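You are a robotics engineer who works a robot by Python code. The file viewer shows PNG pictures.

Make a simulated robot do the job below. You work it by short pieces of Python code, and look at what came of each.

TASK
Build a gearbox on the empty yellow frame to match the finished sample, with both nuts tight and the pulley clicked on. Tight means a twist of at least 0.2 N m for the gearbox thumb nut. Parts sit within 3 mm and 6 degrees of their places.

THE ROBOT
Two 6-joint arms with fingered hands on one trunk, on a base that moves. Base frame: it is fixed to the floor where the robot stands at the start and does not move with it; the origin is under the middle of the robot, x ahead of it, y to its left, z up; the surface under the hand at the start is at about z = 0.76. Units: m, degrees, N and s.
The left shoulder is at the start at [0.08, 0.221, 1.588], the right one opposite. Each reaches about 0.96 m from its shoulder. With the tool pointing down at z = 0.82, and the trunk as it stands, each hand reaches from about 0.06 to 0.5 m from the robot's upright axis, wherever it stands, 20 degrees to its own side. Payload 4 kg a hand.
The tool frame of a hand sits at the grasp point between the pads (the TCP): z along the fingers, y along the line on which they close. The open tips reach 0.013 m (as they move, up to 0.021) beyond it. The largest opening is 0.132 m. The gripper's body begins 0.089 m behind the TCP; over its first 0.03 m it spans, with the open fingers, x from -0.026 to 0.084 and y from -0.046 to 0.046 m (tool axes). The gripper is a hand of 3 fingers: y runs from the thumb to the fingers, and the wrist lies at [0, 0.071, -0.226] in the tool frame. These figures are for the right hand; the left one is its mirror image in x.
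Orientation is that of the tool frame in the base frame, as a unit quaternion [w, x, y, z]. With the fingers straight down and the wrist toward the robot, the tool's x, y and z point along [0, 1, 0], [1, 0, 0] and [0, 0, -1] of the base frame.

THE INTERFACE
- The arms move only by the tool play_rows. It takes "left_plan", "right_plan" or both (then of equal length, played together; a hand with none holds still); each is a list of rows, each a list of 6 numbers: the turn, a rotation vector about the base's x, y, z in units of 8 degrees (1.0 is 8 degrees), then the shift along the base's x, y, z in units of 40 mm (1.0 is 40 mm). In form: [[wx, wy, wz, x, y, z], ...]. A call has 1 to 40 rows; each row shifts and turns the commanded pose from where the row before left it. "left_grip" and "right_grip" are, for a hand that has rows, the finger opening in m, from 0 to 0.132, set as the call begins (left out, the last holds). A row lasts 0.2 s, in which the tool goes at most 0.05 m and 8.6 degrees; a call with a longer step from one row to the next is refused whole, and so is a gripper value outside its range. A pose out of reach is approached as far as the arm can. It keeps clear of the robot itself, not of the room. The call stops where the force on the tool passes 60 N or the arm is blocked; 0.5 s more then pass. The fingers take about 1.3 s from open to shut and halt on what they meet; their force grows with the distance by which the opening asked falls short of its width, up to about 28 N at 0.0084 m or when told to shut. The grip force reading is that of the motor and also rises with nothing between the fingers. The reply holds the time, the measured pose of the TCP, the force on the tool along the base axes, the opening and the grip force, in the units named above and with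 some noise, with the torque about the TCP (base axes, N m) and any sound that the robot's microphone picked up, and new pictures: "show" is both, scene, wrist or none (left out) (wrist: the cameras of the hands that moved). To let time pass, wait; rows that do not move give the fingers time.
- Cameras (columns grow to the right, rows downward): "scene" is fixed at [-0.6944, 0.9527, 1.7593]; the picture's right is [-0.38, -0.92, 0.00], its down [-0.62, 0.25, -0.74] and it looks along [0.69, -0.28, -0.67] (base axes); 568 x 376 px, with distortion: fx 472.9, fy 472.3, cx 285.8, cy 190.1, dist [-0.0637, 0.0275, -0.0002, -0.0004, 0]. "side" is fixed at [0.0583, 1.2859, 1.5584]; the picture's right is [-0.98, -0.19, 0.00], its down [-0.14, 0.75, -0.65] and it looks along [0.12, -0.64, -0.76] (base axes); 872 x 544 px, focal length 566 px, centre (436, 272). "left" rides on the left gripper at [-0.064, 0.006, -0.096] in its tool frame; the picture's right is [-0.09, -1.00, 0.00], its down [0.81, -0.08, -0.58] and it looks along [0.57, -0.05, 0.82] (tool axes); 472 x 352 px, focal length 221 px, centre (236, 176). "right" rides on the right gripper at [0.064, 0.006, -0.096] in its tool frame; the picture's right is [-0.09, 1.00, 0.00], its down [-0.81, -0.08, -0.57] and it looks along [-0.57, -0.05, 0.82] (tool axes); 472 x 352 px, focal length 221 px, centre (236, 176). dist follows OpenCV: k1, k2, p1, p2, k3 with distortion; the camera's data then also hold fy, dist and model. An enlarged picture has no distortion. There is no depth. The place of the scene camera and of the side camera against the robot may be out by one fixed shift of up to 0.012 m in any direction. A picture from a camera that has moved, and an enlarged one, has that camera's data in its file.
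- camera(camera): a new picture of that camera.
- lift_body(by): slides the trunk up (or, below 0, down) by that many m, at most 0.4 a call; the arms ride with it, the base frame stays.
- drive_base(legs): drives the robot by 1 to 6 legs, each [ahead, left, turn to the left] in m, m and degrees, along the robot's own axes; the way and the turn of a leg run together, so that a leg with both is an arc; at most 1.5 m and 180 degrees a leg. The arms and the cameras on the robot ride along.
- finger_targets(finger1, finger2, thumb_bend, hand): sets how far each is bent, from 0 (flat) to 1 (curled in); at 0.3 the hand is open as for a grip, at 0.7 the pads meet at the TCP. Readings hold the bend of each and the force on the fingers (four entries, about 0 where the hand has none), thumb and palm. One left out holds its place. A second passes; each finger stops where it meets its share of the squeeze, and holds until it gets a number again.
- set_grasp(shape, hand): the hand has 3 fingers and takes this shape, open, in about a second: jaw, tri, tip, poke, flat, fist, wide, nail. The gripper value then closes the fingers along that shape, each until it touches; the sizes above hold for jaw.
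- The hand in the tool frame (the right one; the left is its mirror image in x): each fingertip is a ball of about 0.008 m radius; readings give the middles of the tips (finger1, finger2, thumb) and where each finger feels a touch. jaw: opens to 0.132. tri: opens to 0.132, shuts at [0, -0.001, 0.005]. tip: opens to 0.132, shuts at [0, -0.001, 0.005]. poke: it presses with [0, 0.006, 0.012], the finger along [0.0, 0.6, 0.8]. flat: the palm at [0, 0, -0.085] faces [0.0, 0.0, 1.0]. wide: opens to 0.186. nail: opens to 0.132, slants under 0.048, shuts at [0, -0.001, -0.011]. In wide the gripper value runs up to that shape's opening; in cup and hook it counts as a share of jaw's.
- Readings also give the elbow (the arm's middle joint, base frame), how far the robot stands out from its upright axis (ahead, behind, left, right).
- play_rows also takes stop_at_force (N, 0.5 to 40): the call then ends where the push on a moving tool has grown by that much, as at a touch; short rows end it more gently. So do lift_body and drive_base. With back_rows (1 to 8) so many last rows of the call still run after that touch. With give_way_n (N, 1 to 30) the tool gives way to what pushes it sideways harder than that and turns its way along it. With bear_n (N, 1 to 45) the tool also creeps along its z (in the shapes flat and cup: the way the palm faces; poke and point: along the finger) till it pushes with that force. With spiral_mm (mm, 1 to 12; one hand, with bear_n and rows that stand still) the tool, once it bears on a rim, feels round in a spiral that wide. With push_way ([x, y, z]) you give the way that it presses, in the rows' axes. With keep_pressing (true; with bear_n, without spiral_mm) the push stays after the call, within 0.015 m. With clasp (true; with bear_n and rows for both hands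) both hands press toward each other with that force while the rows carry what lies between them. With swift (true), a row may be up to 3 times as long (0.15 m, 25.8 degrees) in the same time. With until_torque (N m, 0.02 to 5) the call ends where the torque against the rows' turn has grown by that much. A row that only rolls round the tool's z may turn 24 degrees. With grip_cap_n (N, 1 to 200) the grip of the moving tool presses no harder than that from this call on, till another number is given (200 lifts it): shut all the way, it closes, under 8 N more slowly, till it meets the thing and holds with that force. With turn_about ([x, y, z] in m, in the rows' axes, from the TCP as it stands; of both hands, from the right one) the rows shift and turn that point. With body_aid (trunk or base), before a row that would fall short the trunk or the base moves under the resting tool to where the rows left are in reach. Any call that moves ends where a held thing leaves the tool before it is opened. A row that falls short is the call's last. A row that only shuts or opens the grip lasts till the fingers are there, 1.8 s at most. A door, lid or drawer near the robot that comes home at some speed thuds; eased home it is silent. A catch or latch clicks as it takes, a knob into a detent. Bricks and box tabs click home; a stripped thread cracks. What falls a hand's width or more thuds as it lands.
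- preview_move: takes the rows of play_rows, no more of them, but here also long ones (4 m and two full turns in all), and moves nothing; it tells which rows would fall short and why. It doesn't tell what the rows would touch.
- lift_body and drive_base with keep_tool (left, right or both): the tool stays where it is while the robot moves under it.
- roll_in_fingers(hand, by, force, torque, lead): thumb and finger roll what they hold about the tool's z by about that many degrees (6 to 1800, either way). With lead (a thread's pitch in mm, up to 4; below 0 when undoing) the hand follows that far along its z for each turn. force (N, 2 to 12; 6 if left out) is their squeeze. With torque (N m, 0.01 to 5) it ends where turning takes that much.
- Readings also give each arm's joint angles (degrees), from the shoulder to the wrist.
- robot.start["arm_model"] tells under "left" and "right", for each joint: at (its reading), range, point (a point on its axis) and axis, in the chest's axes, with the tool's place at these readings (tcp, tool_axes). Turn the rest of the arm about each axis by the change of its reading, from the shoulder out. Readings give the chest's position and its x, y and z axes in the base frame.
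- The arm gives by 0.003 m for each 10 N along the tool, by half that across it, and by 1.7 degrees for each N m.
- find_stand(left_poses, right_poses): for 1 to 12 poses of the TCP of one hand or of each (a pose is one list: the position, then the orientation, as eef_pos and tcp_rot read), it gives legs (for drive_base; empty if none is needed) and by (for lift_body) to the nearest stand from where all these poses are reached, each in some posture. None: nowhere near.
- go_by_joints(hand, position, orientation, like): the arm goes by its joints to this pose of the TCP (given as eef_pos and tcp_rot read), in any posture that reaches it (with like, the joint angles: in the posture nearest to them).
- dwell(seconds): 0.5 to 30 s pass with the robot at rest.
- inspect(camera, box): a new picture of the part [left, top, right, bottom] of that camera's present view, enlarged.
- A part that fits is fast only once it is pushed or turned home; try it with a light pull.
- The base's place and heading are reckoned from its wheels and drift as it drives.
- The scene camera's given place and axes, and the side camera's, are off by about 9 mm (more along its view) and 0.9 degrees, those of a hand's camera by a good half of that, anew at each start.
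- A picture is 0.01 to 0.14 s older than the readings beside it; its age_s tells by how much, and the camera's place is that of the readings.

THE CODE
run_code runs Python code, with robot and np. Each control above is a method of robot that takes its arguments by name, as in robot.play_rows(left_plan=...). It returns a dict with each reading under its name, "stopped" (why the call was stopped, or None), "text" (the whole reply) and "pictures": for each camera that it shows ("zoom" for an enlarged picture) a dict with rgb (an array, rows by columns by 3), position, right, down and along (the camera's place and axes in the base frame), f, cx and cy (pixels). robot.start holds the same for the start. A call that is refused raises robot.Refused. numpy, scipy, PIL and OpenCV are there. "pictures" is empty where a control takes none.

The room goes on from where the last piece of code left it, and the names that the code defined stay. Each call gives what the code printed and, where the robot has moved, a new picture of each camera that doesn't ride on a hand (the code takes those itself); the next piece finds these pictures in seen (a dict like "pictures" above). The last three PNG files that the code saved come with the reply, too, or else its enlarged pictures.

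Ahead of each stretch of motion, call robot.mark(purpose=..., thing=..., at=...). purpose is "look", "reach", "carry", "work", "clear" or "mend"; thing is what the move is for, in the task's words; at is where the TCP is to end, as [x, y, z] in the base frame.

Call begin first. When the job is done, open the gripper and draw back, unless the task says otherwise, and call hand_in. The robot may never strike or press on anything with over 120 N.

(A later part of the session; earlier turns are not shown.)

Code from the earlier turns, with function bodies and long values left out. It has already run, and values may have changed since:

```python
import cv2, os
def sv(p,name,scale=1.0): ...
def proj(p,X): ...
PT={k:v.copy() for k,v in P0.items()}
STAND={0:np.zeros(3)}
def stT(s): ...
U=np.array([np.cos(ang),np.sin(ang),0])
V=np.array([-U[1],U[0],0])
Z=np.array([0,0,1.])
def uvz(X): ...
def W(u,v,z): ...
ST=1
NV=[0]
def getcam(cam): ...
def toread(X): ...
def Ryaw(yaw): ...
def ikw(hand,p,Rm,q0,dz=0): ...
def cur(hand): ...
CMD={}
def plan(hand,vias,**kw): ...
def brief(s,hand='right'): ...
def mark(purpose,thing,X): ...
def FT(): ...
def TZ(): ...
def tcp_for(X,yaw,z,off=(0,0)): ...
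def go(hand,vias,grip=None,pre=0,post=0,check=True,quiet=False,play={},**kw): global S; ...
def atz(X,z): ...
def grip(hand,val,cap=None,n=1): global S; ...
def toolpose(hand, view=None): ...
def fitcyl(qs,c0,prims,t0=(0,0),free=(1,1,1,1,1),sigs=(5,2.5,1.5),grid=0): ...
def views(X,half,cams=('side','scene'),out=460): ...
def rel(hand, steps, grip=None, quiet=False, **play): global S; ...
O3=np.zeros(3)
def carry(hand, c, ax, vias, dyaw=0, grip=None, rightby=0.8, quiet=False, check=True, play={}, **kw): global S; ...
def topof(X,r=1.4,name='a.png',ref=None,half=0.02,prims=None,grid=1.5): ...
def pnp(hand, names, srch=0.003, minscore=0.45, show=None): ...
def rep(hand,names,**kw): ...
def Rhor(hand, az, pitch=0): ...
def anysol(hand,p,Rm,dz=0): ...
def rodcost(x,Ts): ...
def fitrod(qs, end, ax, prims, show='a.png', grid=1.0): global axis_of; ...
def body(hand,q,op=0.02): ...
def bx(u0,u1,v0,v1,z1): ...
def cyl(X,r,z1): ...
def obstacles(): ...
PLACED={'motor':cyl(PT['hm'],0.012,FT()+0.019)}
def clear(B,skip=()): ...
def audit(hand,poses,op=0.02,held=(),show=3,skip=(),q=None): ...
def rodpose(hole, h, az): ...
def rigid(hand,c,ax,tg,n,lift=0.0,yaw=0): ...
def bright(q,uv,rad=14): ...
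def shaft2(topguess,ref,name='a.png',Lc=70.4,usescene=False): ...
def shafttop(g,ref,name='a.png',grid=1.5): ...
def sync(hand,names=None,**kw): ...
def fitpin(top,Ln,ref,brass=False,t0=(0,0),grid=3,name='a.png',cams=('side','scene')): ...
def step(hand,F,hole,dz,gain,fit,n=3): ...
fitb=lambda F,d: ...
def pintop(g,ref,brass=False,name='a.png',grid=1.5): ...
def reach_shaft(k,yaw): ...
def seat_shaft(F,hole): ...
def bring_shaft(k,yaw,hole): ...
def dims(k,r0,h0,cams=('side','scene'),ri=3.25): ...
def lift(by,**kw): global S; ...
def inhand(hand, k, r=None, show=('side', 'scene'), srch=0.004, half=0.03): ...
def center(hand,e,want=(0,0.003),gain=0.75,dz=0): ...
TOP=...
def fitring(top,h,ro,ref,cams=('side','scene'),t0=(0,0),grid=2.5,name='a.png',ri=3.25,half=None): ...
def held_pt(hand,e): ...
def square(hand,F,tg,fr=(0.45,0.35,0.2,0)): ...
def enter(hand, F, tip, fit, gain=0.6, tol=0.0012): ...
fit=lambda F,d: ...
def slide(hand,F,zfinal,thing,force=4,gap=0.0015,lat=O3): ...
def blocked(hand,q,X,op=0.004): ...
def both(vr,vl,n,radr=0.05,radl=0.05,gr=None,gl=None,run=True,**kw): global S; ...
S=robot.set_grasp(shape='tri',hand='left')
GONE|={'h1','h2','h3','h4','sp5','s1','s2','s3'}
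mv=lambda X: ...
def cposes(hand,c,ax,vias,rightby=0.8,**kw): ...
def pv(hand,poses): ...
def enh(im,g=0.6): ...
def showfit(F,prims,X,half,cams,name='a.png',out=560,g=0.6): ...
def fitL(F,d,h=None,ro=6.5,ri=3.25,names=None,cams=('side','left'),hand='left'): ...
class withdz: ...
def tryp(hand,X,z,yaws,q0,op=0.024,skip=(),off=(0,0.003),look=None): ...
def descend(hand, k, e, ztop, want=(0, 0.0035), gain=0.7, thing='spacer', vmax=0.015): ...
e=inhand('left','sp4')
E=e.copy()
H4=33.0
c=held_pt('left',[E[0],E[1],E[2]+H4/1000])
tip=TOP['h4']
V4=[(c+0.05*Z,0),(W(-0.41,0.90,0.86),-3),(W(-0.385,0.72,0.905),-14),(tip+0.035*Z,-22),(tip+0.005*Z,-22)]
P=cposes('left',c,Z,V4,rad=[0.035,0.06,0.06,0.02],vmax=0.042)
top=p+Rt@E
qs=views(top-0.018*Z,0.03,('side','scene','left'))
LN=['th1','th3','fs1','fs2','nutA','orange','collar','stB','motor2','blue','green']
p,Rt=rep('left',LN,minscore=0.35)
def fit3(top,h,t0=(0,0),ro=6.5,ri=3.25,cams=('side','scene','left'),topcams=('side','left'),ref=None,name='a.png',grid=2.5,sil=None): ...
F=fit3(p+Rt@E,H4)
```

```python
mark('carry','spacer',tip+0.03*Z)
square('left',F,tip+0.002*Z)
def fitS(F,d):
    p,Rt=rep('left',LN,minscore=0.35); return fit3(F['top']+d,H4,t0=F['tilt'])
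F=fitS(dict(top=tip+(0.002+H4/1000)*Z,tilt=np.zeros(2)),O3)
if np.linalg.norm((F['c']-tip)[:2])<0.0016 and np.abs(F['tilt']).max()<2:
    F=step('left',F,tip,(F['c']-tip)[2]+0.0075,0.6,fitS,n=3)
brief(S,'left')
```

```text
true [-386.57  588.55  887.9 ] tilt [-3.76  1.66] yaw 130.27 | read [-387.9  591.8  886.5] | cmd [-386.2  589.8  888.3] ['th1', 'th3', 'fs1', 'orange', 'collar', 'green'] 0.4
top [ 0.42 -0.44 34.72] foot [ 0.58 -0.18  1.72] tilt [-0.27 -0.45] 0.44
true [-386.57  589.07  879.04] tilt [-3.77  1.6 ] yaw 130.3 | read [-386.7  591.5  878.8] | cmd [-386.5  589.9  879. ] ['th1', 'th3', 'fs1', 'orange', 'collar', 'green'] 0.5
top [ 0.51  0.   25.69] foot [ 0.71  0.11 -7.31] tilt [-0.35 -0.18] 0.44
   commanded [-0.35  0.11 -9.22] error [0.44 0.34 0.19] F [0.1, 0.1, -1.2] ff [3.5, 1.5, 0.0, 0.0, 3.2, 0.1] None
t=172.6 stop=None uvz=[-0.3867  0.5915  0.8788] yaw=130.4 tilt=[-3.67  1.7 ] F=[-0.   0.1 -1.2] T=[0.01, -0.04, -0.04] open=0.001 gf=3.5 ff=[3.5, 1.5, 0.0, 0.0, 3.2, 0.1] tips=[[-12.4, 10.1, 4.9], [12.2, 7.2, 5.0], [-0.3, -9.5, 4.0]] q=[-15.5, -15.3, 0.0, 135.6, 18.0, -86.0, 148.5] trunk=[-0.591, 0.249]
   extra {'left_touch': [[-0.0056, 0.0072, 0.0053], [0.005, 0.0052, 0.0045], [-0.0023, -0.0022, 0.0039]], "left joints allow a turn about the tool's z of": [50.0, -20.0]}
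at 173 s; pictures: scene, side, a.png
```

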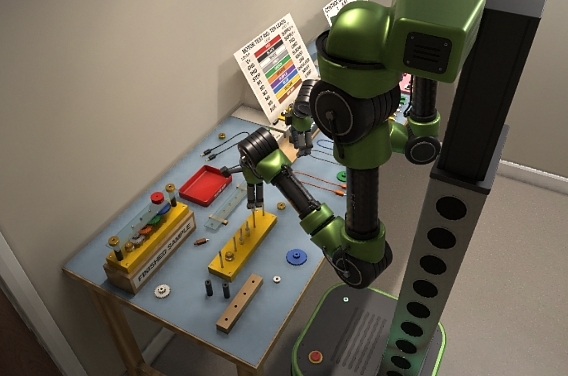

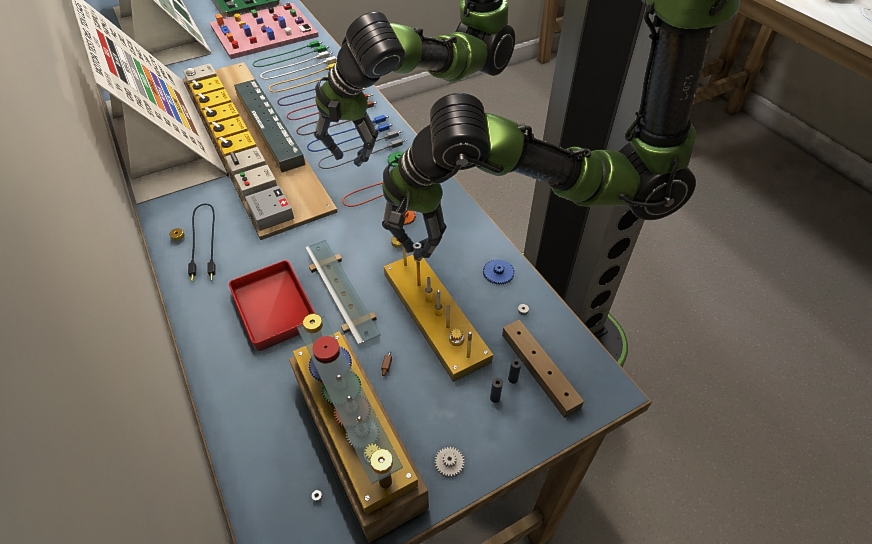

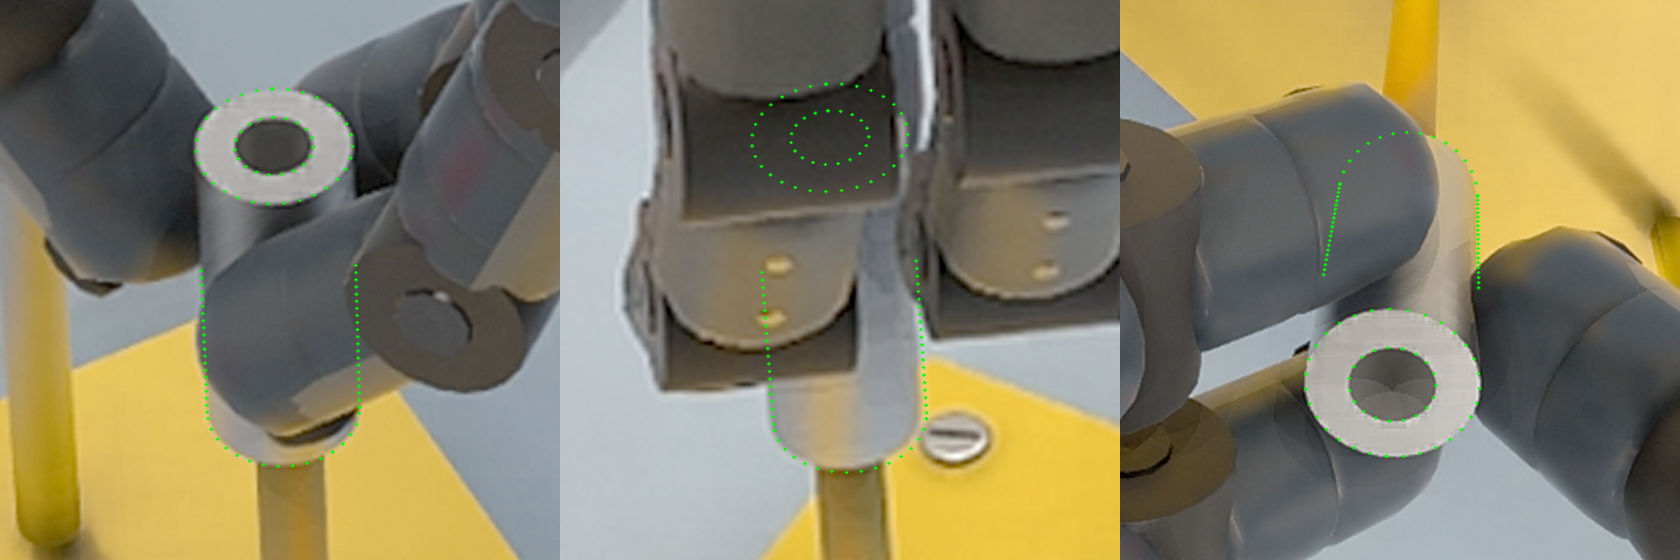

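```python
dz=F['c'][2]-FT()-0.0015
for dy in(0,8,14,18,22):
    P=cposes('left',F['c'],Z,[(F['c']-0.035*Z,dy),(F['c']-dz*Z,dy)],rad=0.001,vmax=0.005,ease=False)
    q=np.array(S['left_joint angles']); cl=[]
    for p_,R_ in P:
        q,e1=ikw('left',p_,R_,q); cl.append(clear(body('left',q,0.003),('sh4','frame')))
    print(dy,pv('left',P)[:60],q.round(),min(cl),clear(body('left',q,0.02),('sh4','frame')))
```

```text
0 every row is in reach [-15. -19.   0. 126.  19. -75. 144.] (-1, 'sh3', 4) (1, 'sh3', 4)
8 every row is in reach [-17. -19.   0. 127.  13. -72. 153.] (3, 'sh3', 4) (4, 'spc3', 1)
14 every row is in reach [-18. -19.   0. 127.   9. -71. 161.] (6, 'sh3', 4) (5, 'spc3', 1)
18 every row is in reach [-19. -19.   0. 127.   6. -70. 166.] (8, 'sh3', 4) (6, 'spc3', 1)
22 every row is in reach [-20. -19.   0. 127.   2. -70. 171.] (9, 'spc3', 1) (7, 'spc3', 1)
at 173 s; pictures: scene, side
```

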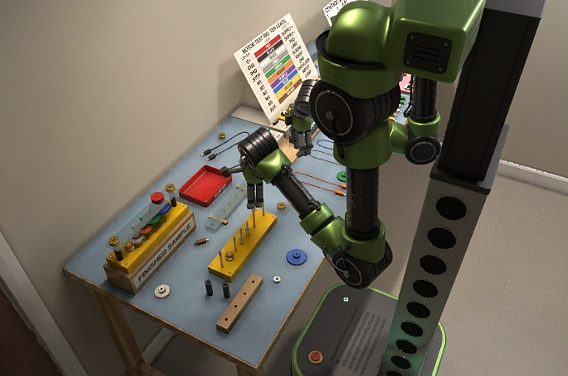

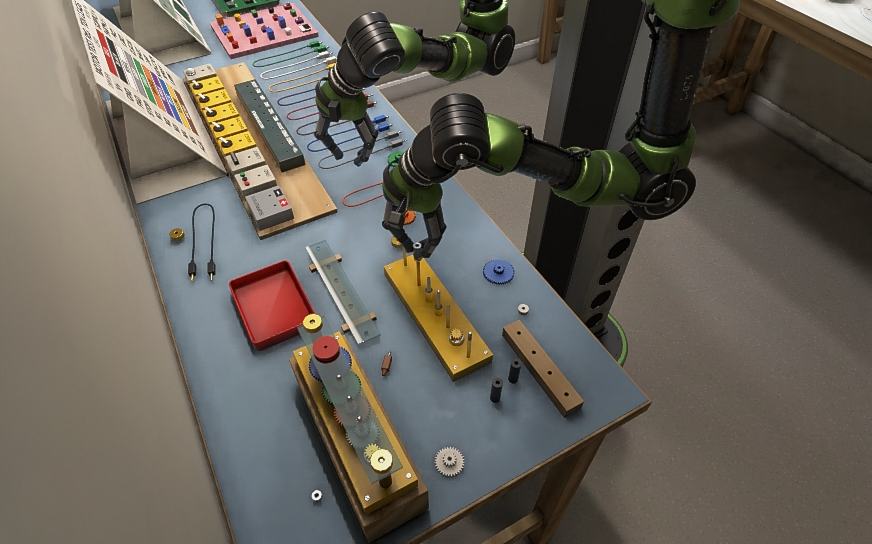

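```python
lat=(tip-F['c'])*[1,1,0]*0.7
mark('carry','spacer',cur('left')[:3]-dz*Z)
carry('left',F['c'],Z,[(F['c']+lat-0.003*Z,0),(F['c']+lat-0.008*Z,0),(F['c']+lat-0.04*Z,16),(F['c']+lat-dz*Z,16)],rad=0.001,vmax=0.005,ease=False,play=dict(stop_at_force=4))
getcam('left'); NV[0]+=1; qs=views(PT['h4']+0.02*Z,0.03,('side','scene','left')); sv(np.hstack([enh(q['rgb'],.8) for q in qs]),'b.png')
```

```text
14 rows; off target mm [-0.4  0.5 -0.3]
t=175.9 stop=None uvz=[-0.3878  0.5914  0.8134] yaw=146.0 tilt=[-4.11  0.46] F=[-0.3 -0.8 -1.1] T=[0.0, 0.04, 0.02] open=0.001 gf=3.1 ff=[3.4, 1.5, 0.1, 0.1, 3.1, 0.0] tips=[[-12.4, 10.1, 4.9], [12.2, 7.2, 5.0], [-0.3, -9.5, 4.0]] q=[-19.3, -19.2, 0.0, 127.1, 6.7, -70.4, 163.5] trunk=[-0.591, 0.249]
   extra {'left_touch': [[-0.0057, 0.0063, 0.0051], [0.0043, 0.0051, 0.0051], [-0.002, -0.0013, 0.0035]], "left joints allow a turn about the tool's z of": [80.0, 0.0]}
at 176 s; pictures: scene, side, b.png
```

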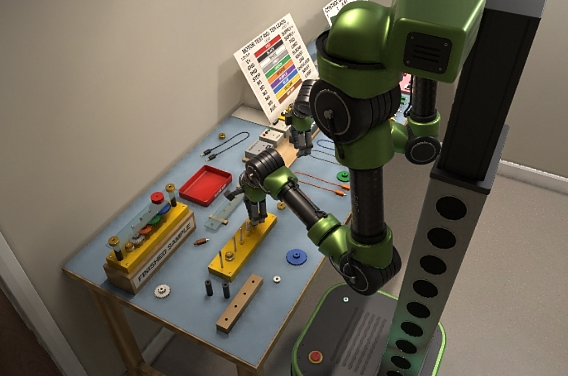

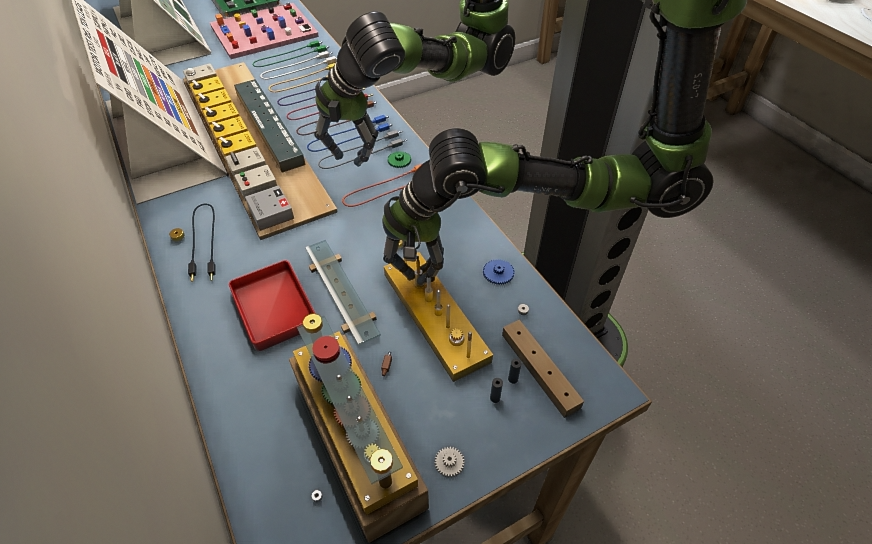

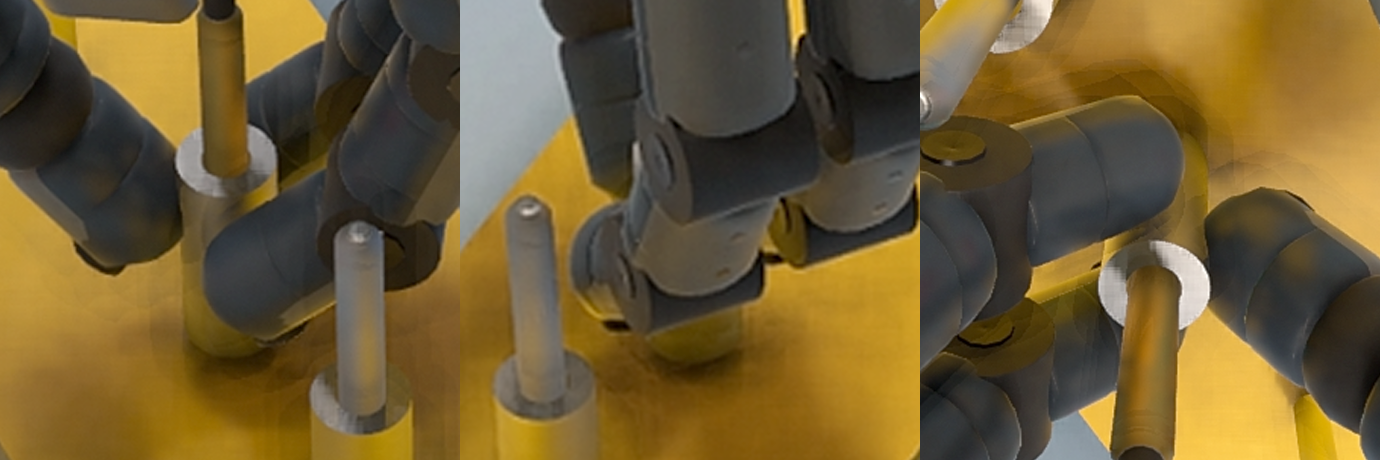

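```python
PLACED['spc4']=cyl(PT['h4'],0.0065,FT()+0.033)
PLACED['sampletop']=bx(-0.714,-0.464,0.768,0.818,0.917)
PLACED['SnA']=cyl(PT['SnA'],0.015,0.928);PLACED['SnB']=cyl(PT['SnB'],0.015,0.928);PLACED['Spul']=cyl(PT['Spul'],0.018,0.935); PLACED['Sblue']=cyl(PT['Spul'],0.03,0.908)
PLACED['wall']=('box',np.array([-2,0.995,0]),np.array([2,1.2,3]))
print(uvz(PT['SnA']),uvz(PT['SnB']),uvz(PT['sp3']))
c0=cur('left')[:3]; Y3=96
g3=tcp_for(PT['sp3'],Y3,TZ()+0.052,(0,0.0035))
V3=[(atz(c0,0.905),146),(W(-0.53,0.72,0.985),125),(atz(g3,0.975),Y3+4),(g3,Y3)]
P=plan('left',V3,rad=[0.025,0.08,0.04],vmax=0.045); print(len(P),pv('left',P)); q=audit('left',P,0.024,show=1,skip=('sh4','spc4'))
P2=P+[(toread(atz(g3,TZ()+0.0135)),Ryaw(Y3))]; print(pv('left',P2)); audit('left',P2[-1:],0.024,q=q,skip=('table',))
```

```text
[-0.6982  0.7921  0.9262] [-0.4803  0.7932  0.9262] [-0.6384  0.8742  0.7713]
16 left hand would fall short: row 10 (row 10: joint 5 at its end (1 is at the shoulder); short by 0.021 m and 3.0 degrees; another posture of the arm reaches the last pose; with body_aid the robot looks for a place from which the ro
0 [-0.387  0.591  0.835] [-19 -18   0 130   7 -74 163] dq 4 0.0 (8, 'sh3', 1)  other arm 118
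1 [-0.387  0.591  0.879] [-18 -16   0 136   8 -82 164] dq 8 0.0 (27, 'sh3', 1)  other arm 119
2 [-0.403  0.605  0.914] [-13 -11   0 138  12 -90 160] dq 8 0.0 (58, 'sh3', 1)  other arm 134
3 [-0.432  0.632  0.93 ] [ -5  -6   0 136  20 -97 152] dq 8 0.0 (76, 'sh3', 0)  other arm 170
4 [-0.462  0.659  0.947] [   2    1    0  133   26 -103  145] dq 7 0.0 (86, 'sampletop', 5)  other arm 209
5 [-0.492  0.686  0.963] [   7    7    0  129   32 -108  140] dq 6 0.0 (71, 'sampletop', 5)  other arm 250
6 [-0.521  0.716  0.974] [  11   13    0  122   37 -112  135] dq 6 0.0 (55, 'Spul', 2)  other arm 258
7 [-0.548  0.749  0.98 ] [  15   19    0  114   41 -114  129] dq 8 0.0 (36, 'Spul', 2)  other arm 259
8 [-0.573  0.784  0.981] [  17   25    0  104   43 -115  122] dq 10 0.0029 (34, 'Spul', 2)  other arm 265
9 [-0.598  0.82   0.979] [  18   32    0   93   44 -115  113] dq 11 0.0063 (49, 'Spul', 2)  other arm 274
10 [-0.622  0.855  0.974] [  19   38    0   80   44 -115  104] dq 13 0.0049 (50, 'sampletop', 0)  other arm 287
11 [-0.635  0.874  0.94 ] [  20   41    0   70   42 -113   95] dq 11 0.0 (35, 'wall', 16)  other arm 294
12 [-0.635  0.875  0.897] [  20   40    0   64   41 -109   90] dq 5 0.0 (27, 'sampletop', 3)  other arm 292
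13 [-0.635  0.875  0.854] [  20   39    0   58   40 -104   84] dq 7 0.0 (10, 'sample', 3)  other arm 292
14 [-0.635  0.875  0.826] [  20   40    0   52   39 -101   80] dq 6 0.0 (6, 'sample', 3)  other arm 293
15 [-0.635  0.875  0.813] [ 20  40   0  49  39 -99  78] dq 3 0.0 (5, 'sample', 6)  other arm 294
left hand would fall short: row 10 (row 10: joint 5 at its end (1 is at the shoulder); short by 0.021 m and 3.0 degrees; another posture of the arm reaches the last pose; with body_aid the robot looks for a place from which the ro
0 [-0.635  0.875  0.774] [ 20  42   0  39  39 -93  73] dq 10 0.0 (3, 'sampletop', 27)  other arm 298
at 176 s; pictures: scene, side
```

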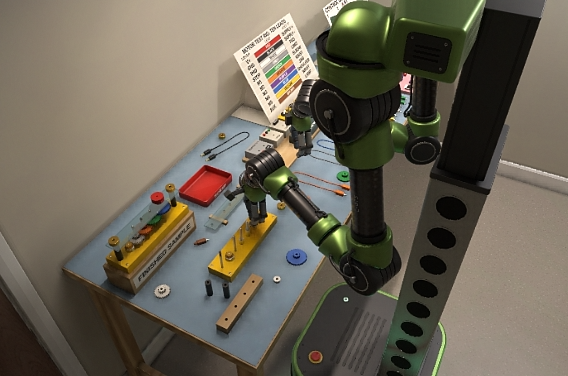

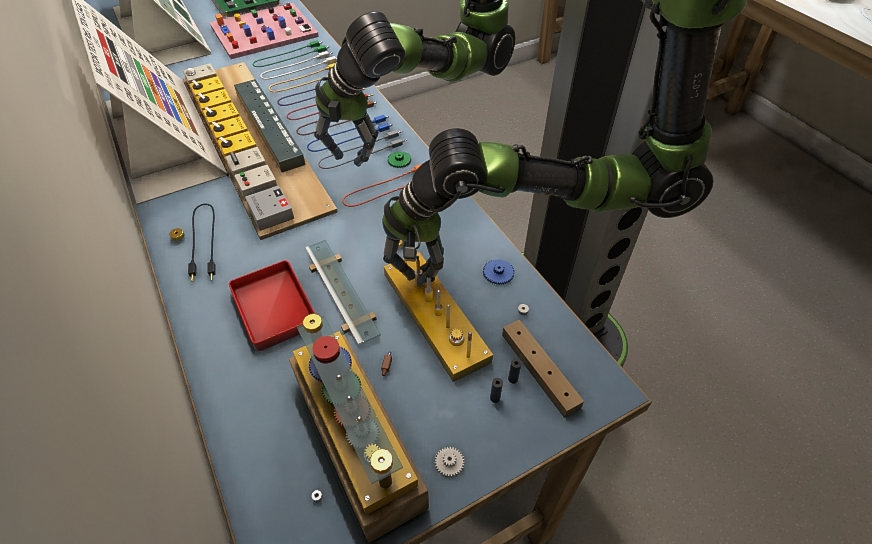

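```python
q=views(W(-0.62,0.81,0.84),0.13,('side',),out=900)[0]; im=enh(q['rgb'],.7)
def boxo(im,q,u0,u1,v0,v1,z,col):
    P=np.array([proj(q,W(a,b,z))-.5 for a,b in((u0,v0),(u1,v0),(u1,v1),(u0,v1))]); cv2.polylines(im,[(P*16).astype(np.int32)],True,col,1,cv2.LINE_AA,4)
boxo(im,q,-0.714,-0.464,0.7565,0.8285,0.856,(0,255,0))
boxo(im,q,-0.721,-0.457,0.750,0.835,0.830,(255,0,0))
boxo(im,q,-0.721,-0.457,0.750,0.835,0.762,(255,0,255))
boxo(im,q,-0.7115,-0.467,0.7725,0.8125,0.910,(0,255,255))
sv(im,'a.png')
```

```text
at 176 s; pictures: a.png
```

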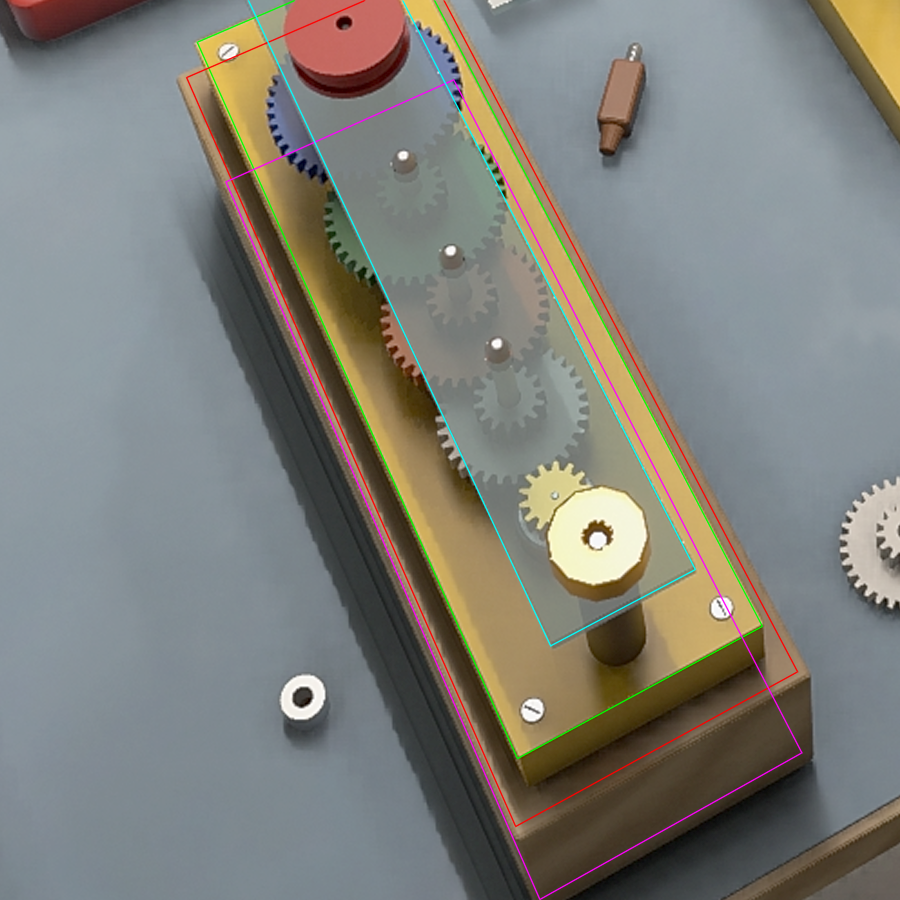

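```python
PLACED['sample']=bx(-0.725,-0.453,0.746,0.838,0.831); PLACED['Sframe']=bx(-0.715,-0.463,0.756,0.829,0.857); PLACED['sampletop']=bx(-0.713,-0.466,0.772,0.8135,0.916)
Y3=95
g3=tcp_for(PT['sp3'],Y3,TZ()+0.052,(0,0.0035))
V3=[(atz(c0,0.905),146),(W(-0.57,0.72,0.965),135),(atz(g3,0.96)+0.004*V,Y3+16),(atz(g3,0.88)+0.004*V,Y3),(g3,Y3)]
P=plan('left',V3,rad=[0.025,0.08,0.035,0.02],vmax=0.045); print(len(P),pv('left',P)); q=audit('left',P,0.024,show=1,skip=('sh4','spc4'))
P2=P+[(toread(atz(g3,TZ()+0.0135)),Ryaw(Y3))]; print(pv('left',P2)); audit('left',P2[-1:],0.024,q=q,skip=('table',))
```

```text
16 every row is in reach
0 [-0.387  0.591  0.836] [-19 -18   0 130   7 -74 163] dq 4 0.0 (8, 'sh3', 1)  other arm 118
1 [-0.387  0.591  0.88 ] [-18 -16   0 136   8 -82 164] dq 8 0.0 (28, 'sh3', 1)  other arm 119
2 [-0.408  0.605  0.912] [-12 -12   0 138  12 -90 160] dq 8 0.0 (56, 'sh3', 1)  other arm 138
3 [-0.442  0.63   0.923] [ -4  -7   0 136  19 -95 153] dq 9 0.0 (69, 'sh3', 0)  other arm 179
4 [-0.477  0.654  0.935] [  4  -2   0 133  24 -99 147] dq 7 0.0 (82, 'sampletop', 5)  other arm 220
5 [-0.512  0.679  0.946] [  10    4    0  129   29 -104  142] dq 6 0.0 (64, 'SnB', 5)  other arm 263
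6 [-0.544  0.707  0.955] [  14   10    0  123   33 -107  138] dq 6 0.0 (43, 'Spul', 5)  other arm 268
7 [-0.572  0.741  0.961] [  17   16    0  116   36 -108  132] dq 8 0.0 (27, 'Spul', 2)  other arm 268
8 [-0.594  0.78   0.963] [  19   22    0  106   39 -109  126] dq 10 0.0 (28, 'Spul', 2)  other arm 271
9 [-0.611  0.82   0.962] [  19   29    0   94   41 -109  119] dq 11 0.0 (34, 'sampletop', 0)  other arm 277
10 [-0.627  0.86   0.958] [  20   36    0   81   41 -109  110] dq 13 0.0 (39, 'sampletop', 0)  other arm 286
11 [-0.635  0.878  0.934] [  20   40    0   71   41 -108  100] dq 10 0.0 (34, 'wall', 16)  other arm 292
12 [-0.635  0.879  0.898] [  20   40    0   63   41 -108   90] dq 10 0.0 (30, 'wall', 16)  other arm 293
13 [-0.635  0.877  0.854] [  20   40    0   56   39 -105   82] dq 8 0.0 (24, 'sample', 0)  other arm 293
14 [-0.635  0.875  0.826] [  20   40    0   51   39 -101   79] dq 5 0.0 (13, 'sample', 3)  other arm 293
15 [-0.635  0.875  0.813] [ 20  41   0  48  39 -99  78] dq 3 0.0 (9, 'sample', 3)  other arm 294
every row is in reach
0 [-0.635  0.875  0.774] [ 20  43   0  38  38 -93  72] dq 10 0.0 (7, 'sample', 6)  other arm 298
at 176 s; pictures: scene, side
```

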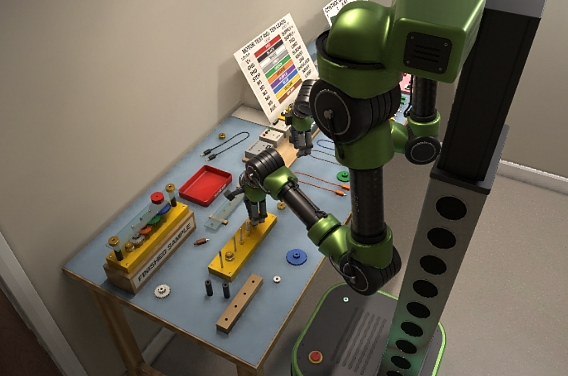

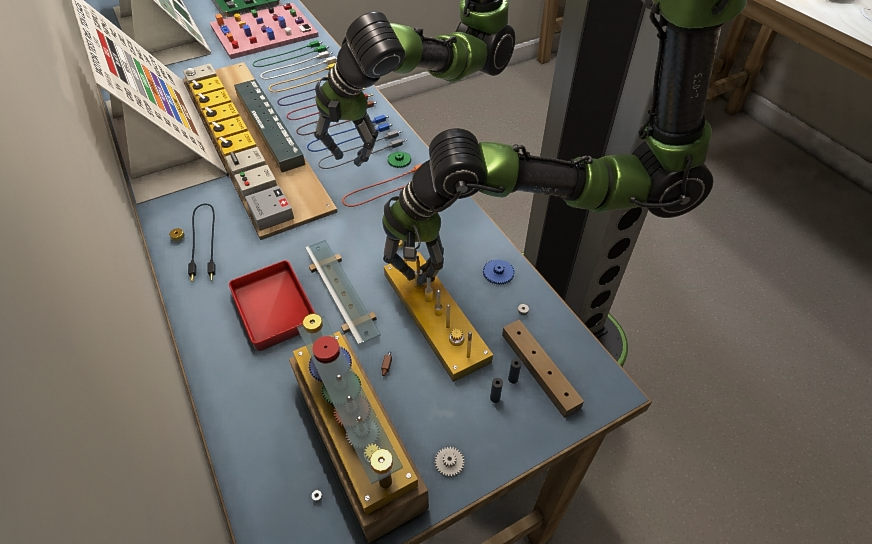

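```python
mark('clear','spacer',atz(c0,0.9))
grip('left',0.023)
Y3=92; g3=tcp_for(PT['sp3'],Y3,TZ()+0.06,(0,0.0035))+0.001*V
V3=[(atz(c0,0.905),146),(W(-0.57,0.72,0.965),135),(atz(g3,0.96)+0.004*V,Y3+18),(atz(g3,0.88)+0.004*V,Y3),(g3,Y3)]
mark('reach','spacer',g3)
go('left',V3,rad=[0.025,0.08,0.035,0.02],vmax=0.045,post=1)
F4=fitring(PT['h4']+0.033*Z,33,6.5,PT['h4'],name='a.png')
e=inhand('left','sp3',show=('side',),half=0.06)
```

```text
t=177.1 stop=None uvz=[-0.3876  0.5912  0.8134] yaw=146.0 tilt=[-4.11  0.46] F=[ 0.5 -0.3  0.7] T=[-0.01, 0.01, -0.02] open=0.0225 gf=0.1 ff=[0.0, 0.1, 0.1, 0.0, 0.0, 0.0] tips=[[-12.7, 20.0, 5.5], [12.3, 18.8, 4.7], [-0.1, -20.7, 3.6]] q=[-19.4, -19.2, 0.0, 127.1, 6.7, -70.3, 163.6] trunk=[-0.591, 0.249]
   extra {'left_mean force': [-0.01, -0.4, -0.07], 'right_mean force': [0.16, -0.06, 0.1], "left joints allow a turn about the tool's z of": [80.0, 0.0]}
17 rows; off target mm [-1.8 -0.4  0.9]
t=181.7 stop=None uvz=[-0.6367  0.8749  0.8215] yaw=92.2 tilt=[0.15 0.07] F=[-0.1 -0.2  0.1] T=[-0.01, 0.0, 0.01] open=0.023 gf=0.1 ff=[0.0, 0.0, 0.0, 0.1, 0.1, 0.1] tips=[[-12.7, 20.0, 5.5], [11.8, 19.1, 4.6], [-0.1, -20.7, 3.6]] q=[20.2, 40.0, 0.0, 51.9, 38.9, -103.0, 76.8] trunk=[-0.591, 0.249]
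   extra {"left joints allow a turn about the tool's z of": [50.0, -90.0]}
top [-0.04  0.52 32.84] bottom [ 0.21  0.45 -0.16] tilt [-0.44  0.12] 0.58
sp3 in tool [-0.86  1.59 50.93] score 0.73 off [1.89 1.78]
at 182 s; pictures: scene, side, a.png, b.png
```

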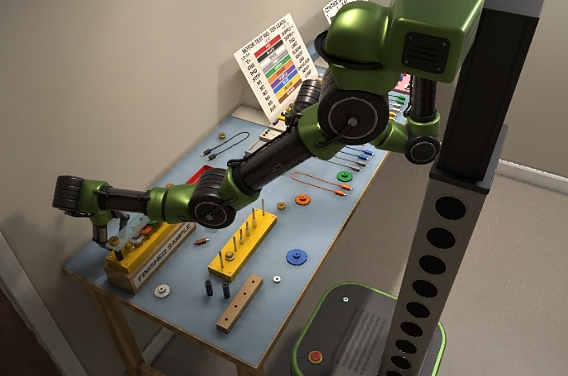

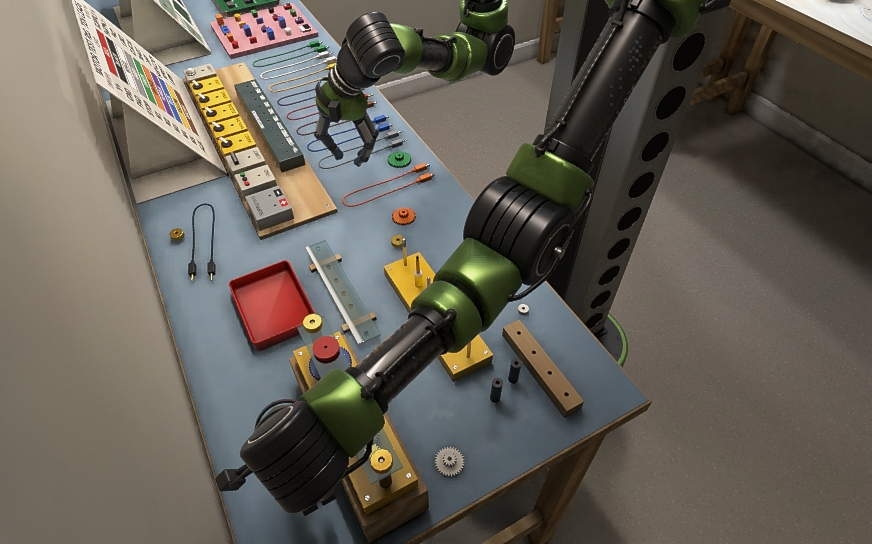

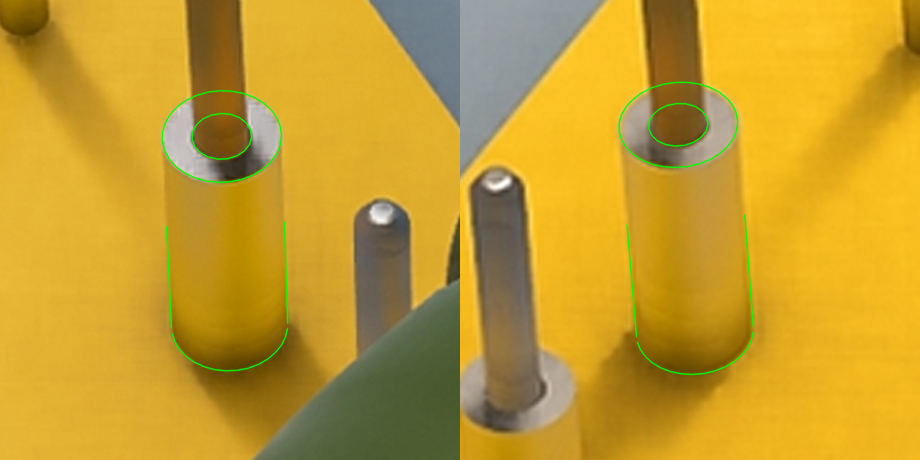

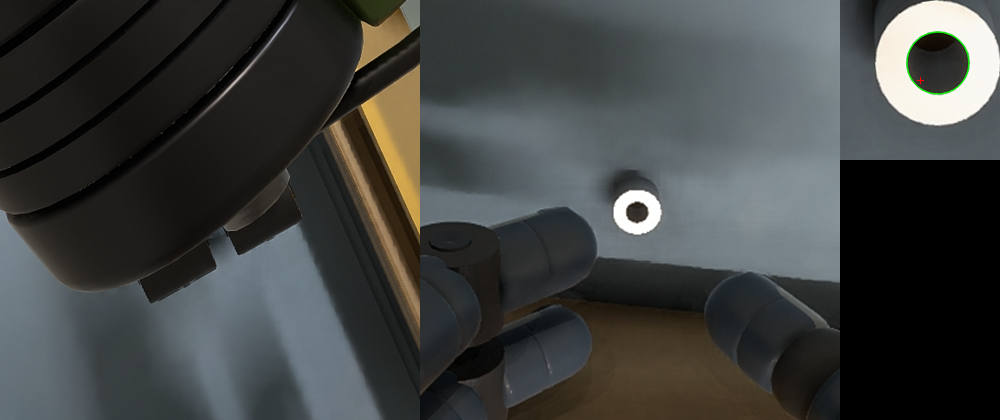

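```python
Rt=stT(STAND[ST])[0]@CMD['left'][1]; d=Rt@np.array([e[0]-0,e[1]-0.0035,0])*0.75; d[2]=-(e[2]-0.0032)
c0=cur('left'); mark('reach','spacer',c0[:3]+d)
go('left',[(c0[:3]+d*[1,1,0.75],c0[3]),(c0[:3]+d,c0[3])],rad=0.005,vmax=0.012,post=1,play=dict(stop_at_force=5))
PT['sp3']=PT['sp3']+0.001*U+0.001*V
e=inhand('left','sp3',show=('side',),half=0.03)
```

```text
7 rows; off target mm [-1.1  0.7  3.1]
t=184.1 stop=None uvz=[-0.6346  0.8767  0.776 ] yaw=92.2 tilt=[0.04 0.11] F=[ 0.8 -1.8  3.5] T=[0.05, 0.04, 0.0] open=0.023 gf=0.2 ff=[2.1, 0.1, 0.0, 0.1, 0.5, 0.1] tips=[[-11.5, 19.4, 5.3], [11.8, 19.1, 4.6], [-0.1, -20.7, 3.6]] q=[20.0, 42.5, 0.0, 39.2, 37.9, -94.9, 70.7] trunk=[-0.591, 0.249]
   extra {'left_touch': [[-0.0107, 0.0182, 0.015], None, [0.0011, -0.0228, 0.015]], "left joints allow a turn about the tool's z of": [20.0, -90.0]}
sp3 in tool [0.22 3.51 2.66] score 0.69 off [ 0.05 -1.13]
at 184 s; pictures: scene, side, b.png
```

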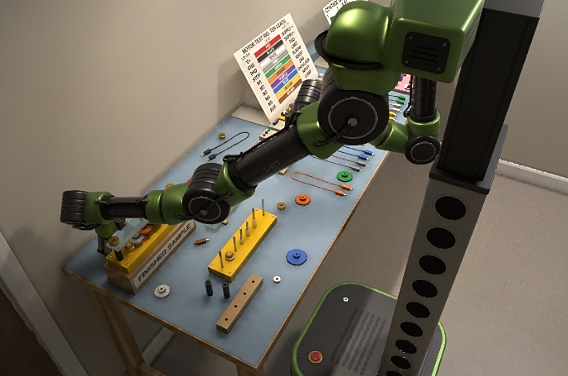

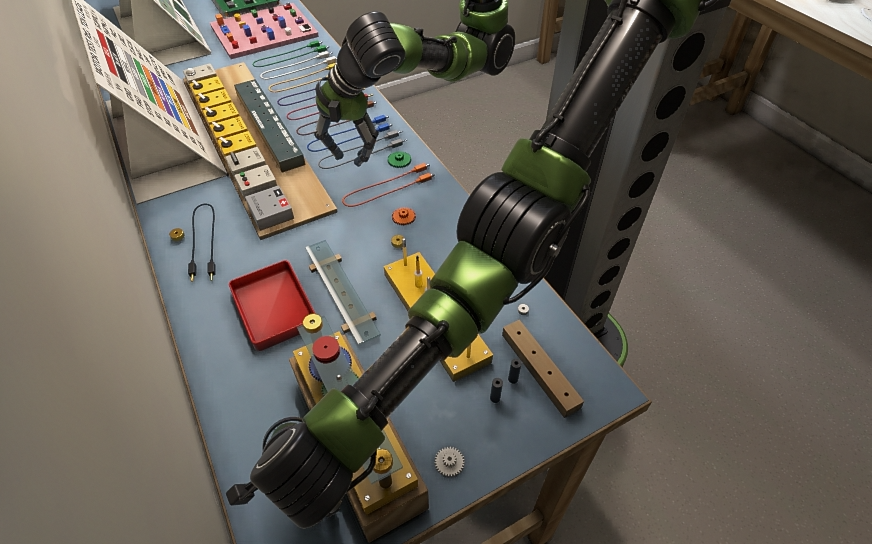

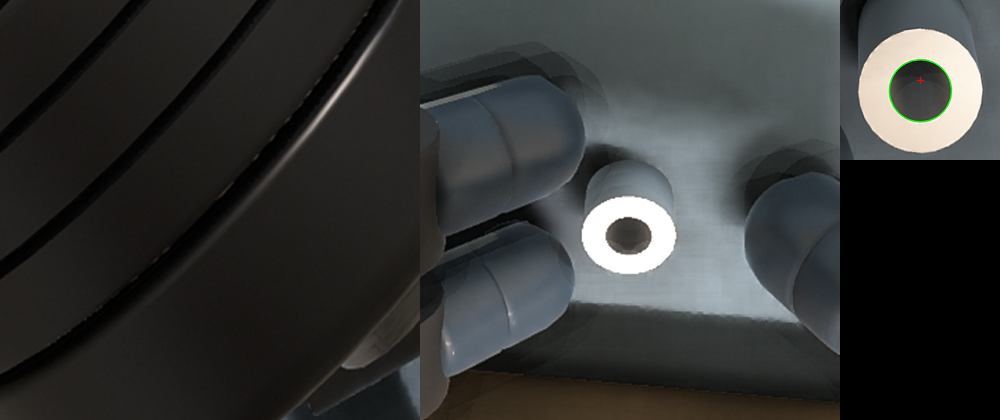

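```python
rel('left',[(0.0008*Z,O3)],quiet=True); print(S['left_finger forces'],S['left_force'])
grip('left',0.0,cap=5)
e=inhand('left','sp3',show=('side',),half=0.02)
```

```text
[2.5, 0.0, 0.1, 0.0, 0.9, 0.0] [-1.2, -1.3, 3.9]
t=185.2 stop=None uvz=[-0.6345  0.8775  0.7749] yaw=92.4 tilt=[-0.04  0.25] F=[-1.3 -0.3  3.4] T=[0.07, -0.02, 0.02] open=0.0049 gf=0.1 ff=[3.2, 0.2, 0.0, 0.0, 0.3, 0.1] tips=[[-11.8, 11.8, 6.1], [12.4, 11.3, 5.1], [-0.4, -11.2, 3.4]] q=[20.0, 42.6, 0.0, 39.2, 37.8, -94.7, 70.7] trunk=[-0.591, 0.249]
   extra {'left_mean force': [-1.3, 0.18, 3.25], 'left_touch': [[-0.0101, 0.0106, 0.0137], None, [0.0009, -0.0029, 0.0051]], 'right_mean force': [0.25, -0.04, -0.29], "left joints allow a turn about the tool's z of": [20.0, -90.0]}
sp3 in tool [-1.67  2.44  3.88] score 0.65 off [1.94 2.46]
at 185 s; pictures: scene, side, b.png
```

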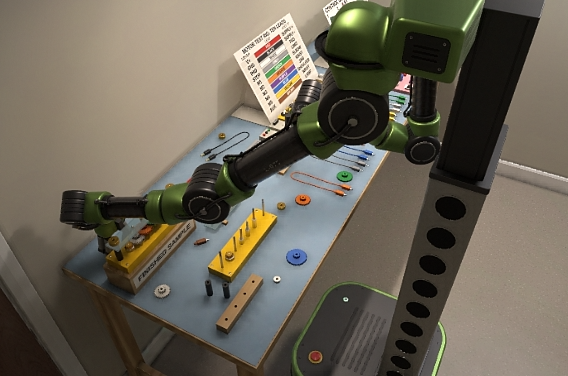

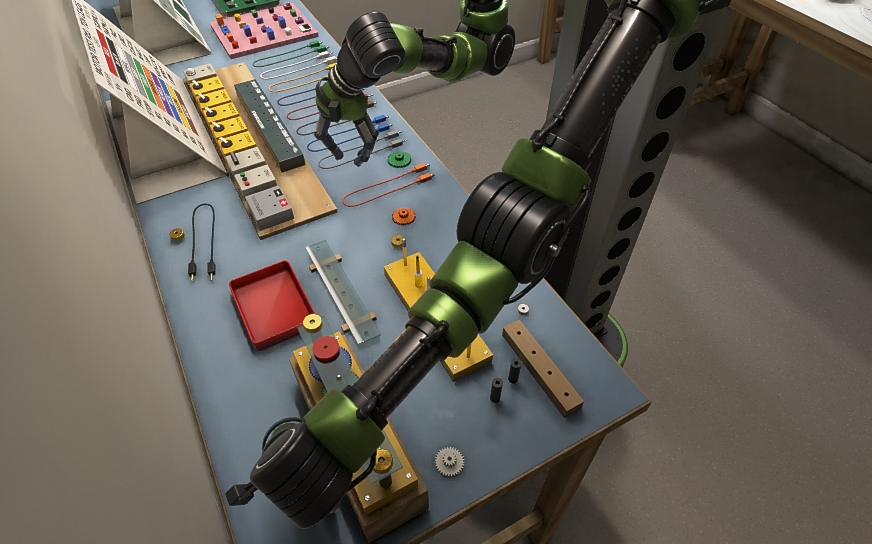

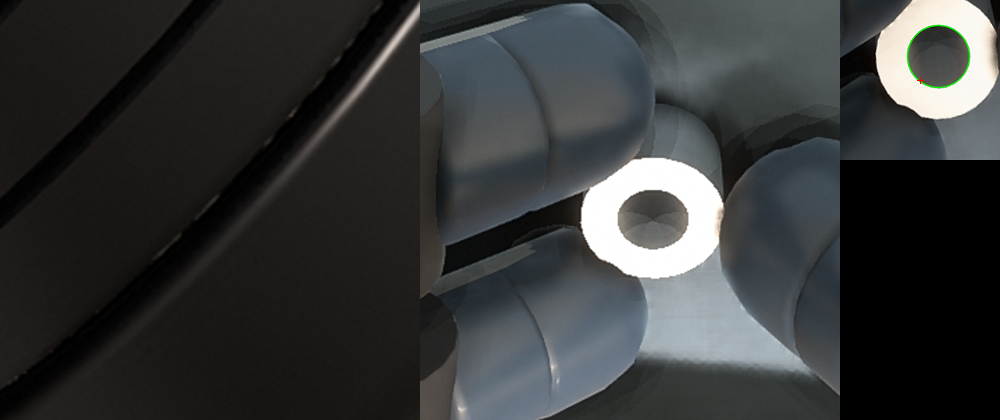

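```python
rel('left',[(0.0005*Z,O3),(0.0005*Z,O3),(O3,O3),(O3,O3)],grip=0.0,grip_cap_n=5)
e=inhand('left','sp3',show=('side',),half=0.02)
```

```text
t=186.6 stop=None uvz=[-0.634   0.8759  0.7746] yaw=92.3 tilt=[0.04 0.11] F=[0.  0.4 2.6] T=[0.06, -0.02, -0.01] open=0.0018 gf=4.5 ff=[6.3, 1.8, 0.1, 0.0, 4.5, 0.0] tips=[[-11.7, 10.2, 4.8], [11.8, 6.5, 5.1], [0.2, -7.8, 3.3]] q=[20.0, 42.5, 0.0, 39.2, 37.9, -94.9, 70.7] trunk=[-0.591, 0.249]
   extra {'left_mean force': [0.5, 0.35, 1.84], 'left_touch': [[-0.0081, 0.0067, 0.0066], [0.0053, 0.0052, 0.0047], [-0.0012, -0.0027, 0.0035]], 'right_mean force': [-0.12, 0.29, -0.13], "left joints allow a turn about the tool's z of": [20.0, -90.0]}
sp3 in tool [-1.72  3.52  3.58] score 0.55 off [1.36 2.36]
at 187 s; pictures: scene, side, b.png
```

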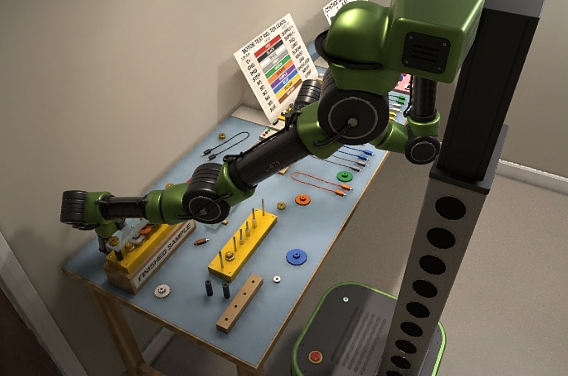

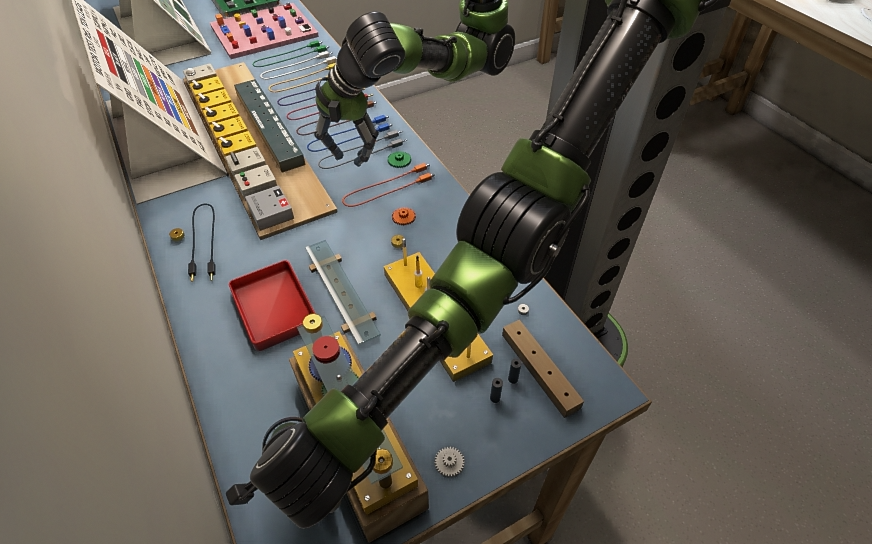

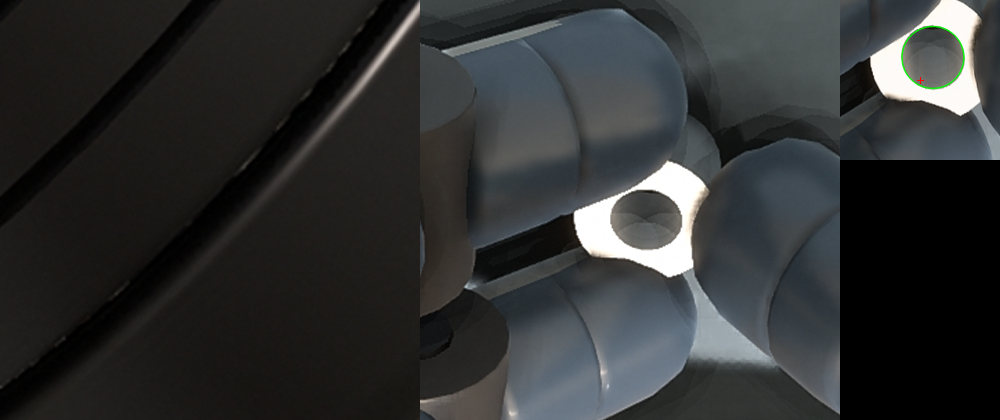

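```python
mark('carry','spacer',TOP['h1']+0.018*Z)
rel('left',[(0.003*Z,O3),(0.006*Z+0.001*V,O3),(0.012*Z+0.001*V,O3),(0.012*Z+0.001*V,O3),(0.007*Z,O3)])
getcam('left'); NV[0]+=1; p,Rt=toolpose('left'); E=e.copy()
qs=views(p+Rt@E,0.02,('left',),out=600); sv(enh(qs[0]['rgb'],.7),'b.png')
```

```text
t=188.2 stop=None uvz=[-0.6333  0.8797  0.8141] yaw=92.2 tilt=[0.04 0.11] F=[-0.8 -0.8 -0.7] T=[-0.01, 0.01, 0.0] open=0.0008 gf=3.2 ff=[4.4, 1.6, 0.1, 0.0, 3.4, 0.1] tips=[[-11.7, 10.2, 4.8], [11.8, 6.5, 5.1], [-0.3, -9.0, 4.0]] q=[19.8, 41.4, 0.0, 48.1, 38.6, -100.9, 75.6] trunk=[-0.591, 0.249]
   extra {'left_touch': [[-0.0075, 0.0066, 0.0043], [0.0049, 0.0054, 0.0052], [-0.0008, -0.0022, 0.0031]], "left joints allow a turn about the tool's z of": [30.0, -90.0]}
at 188 s; pictures: scene, side, b.png
```

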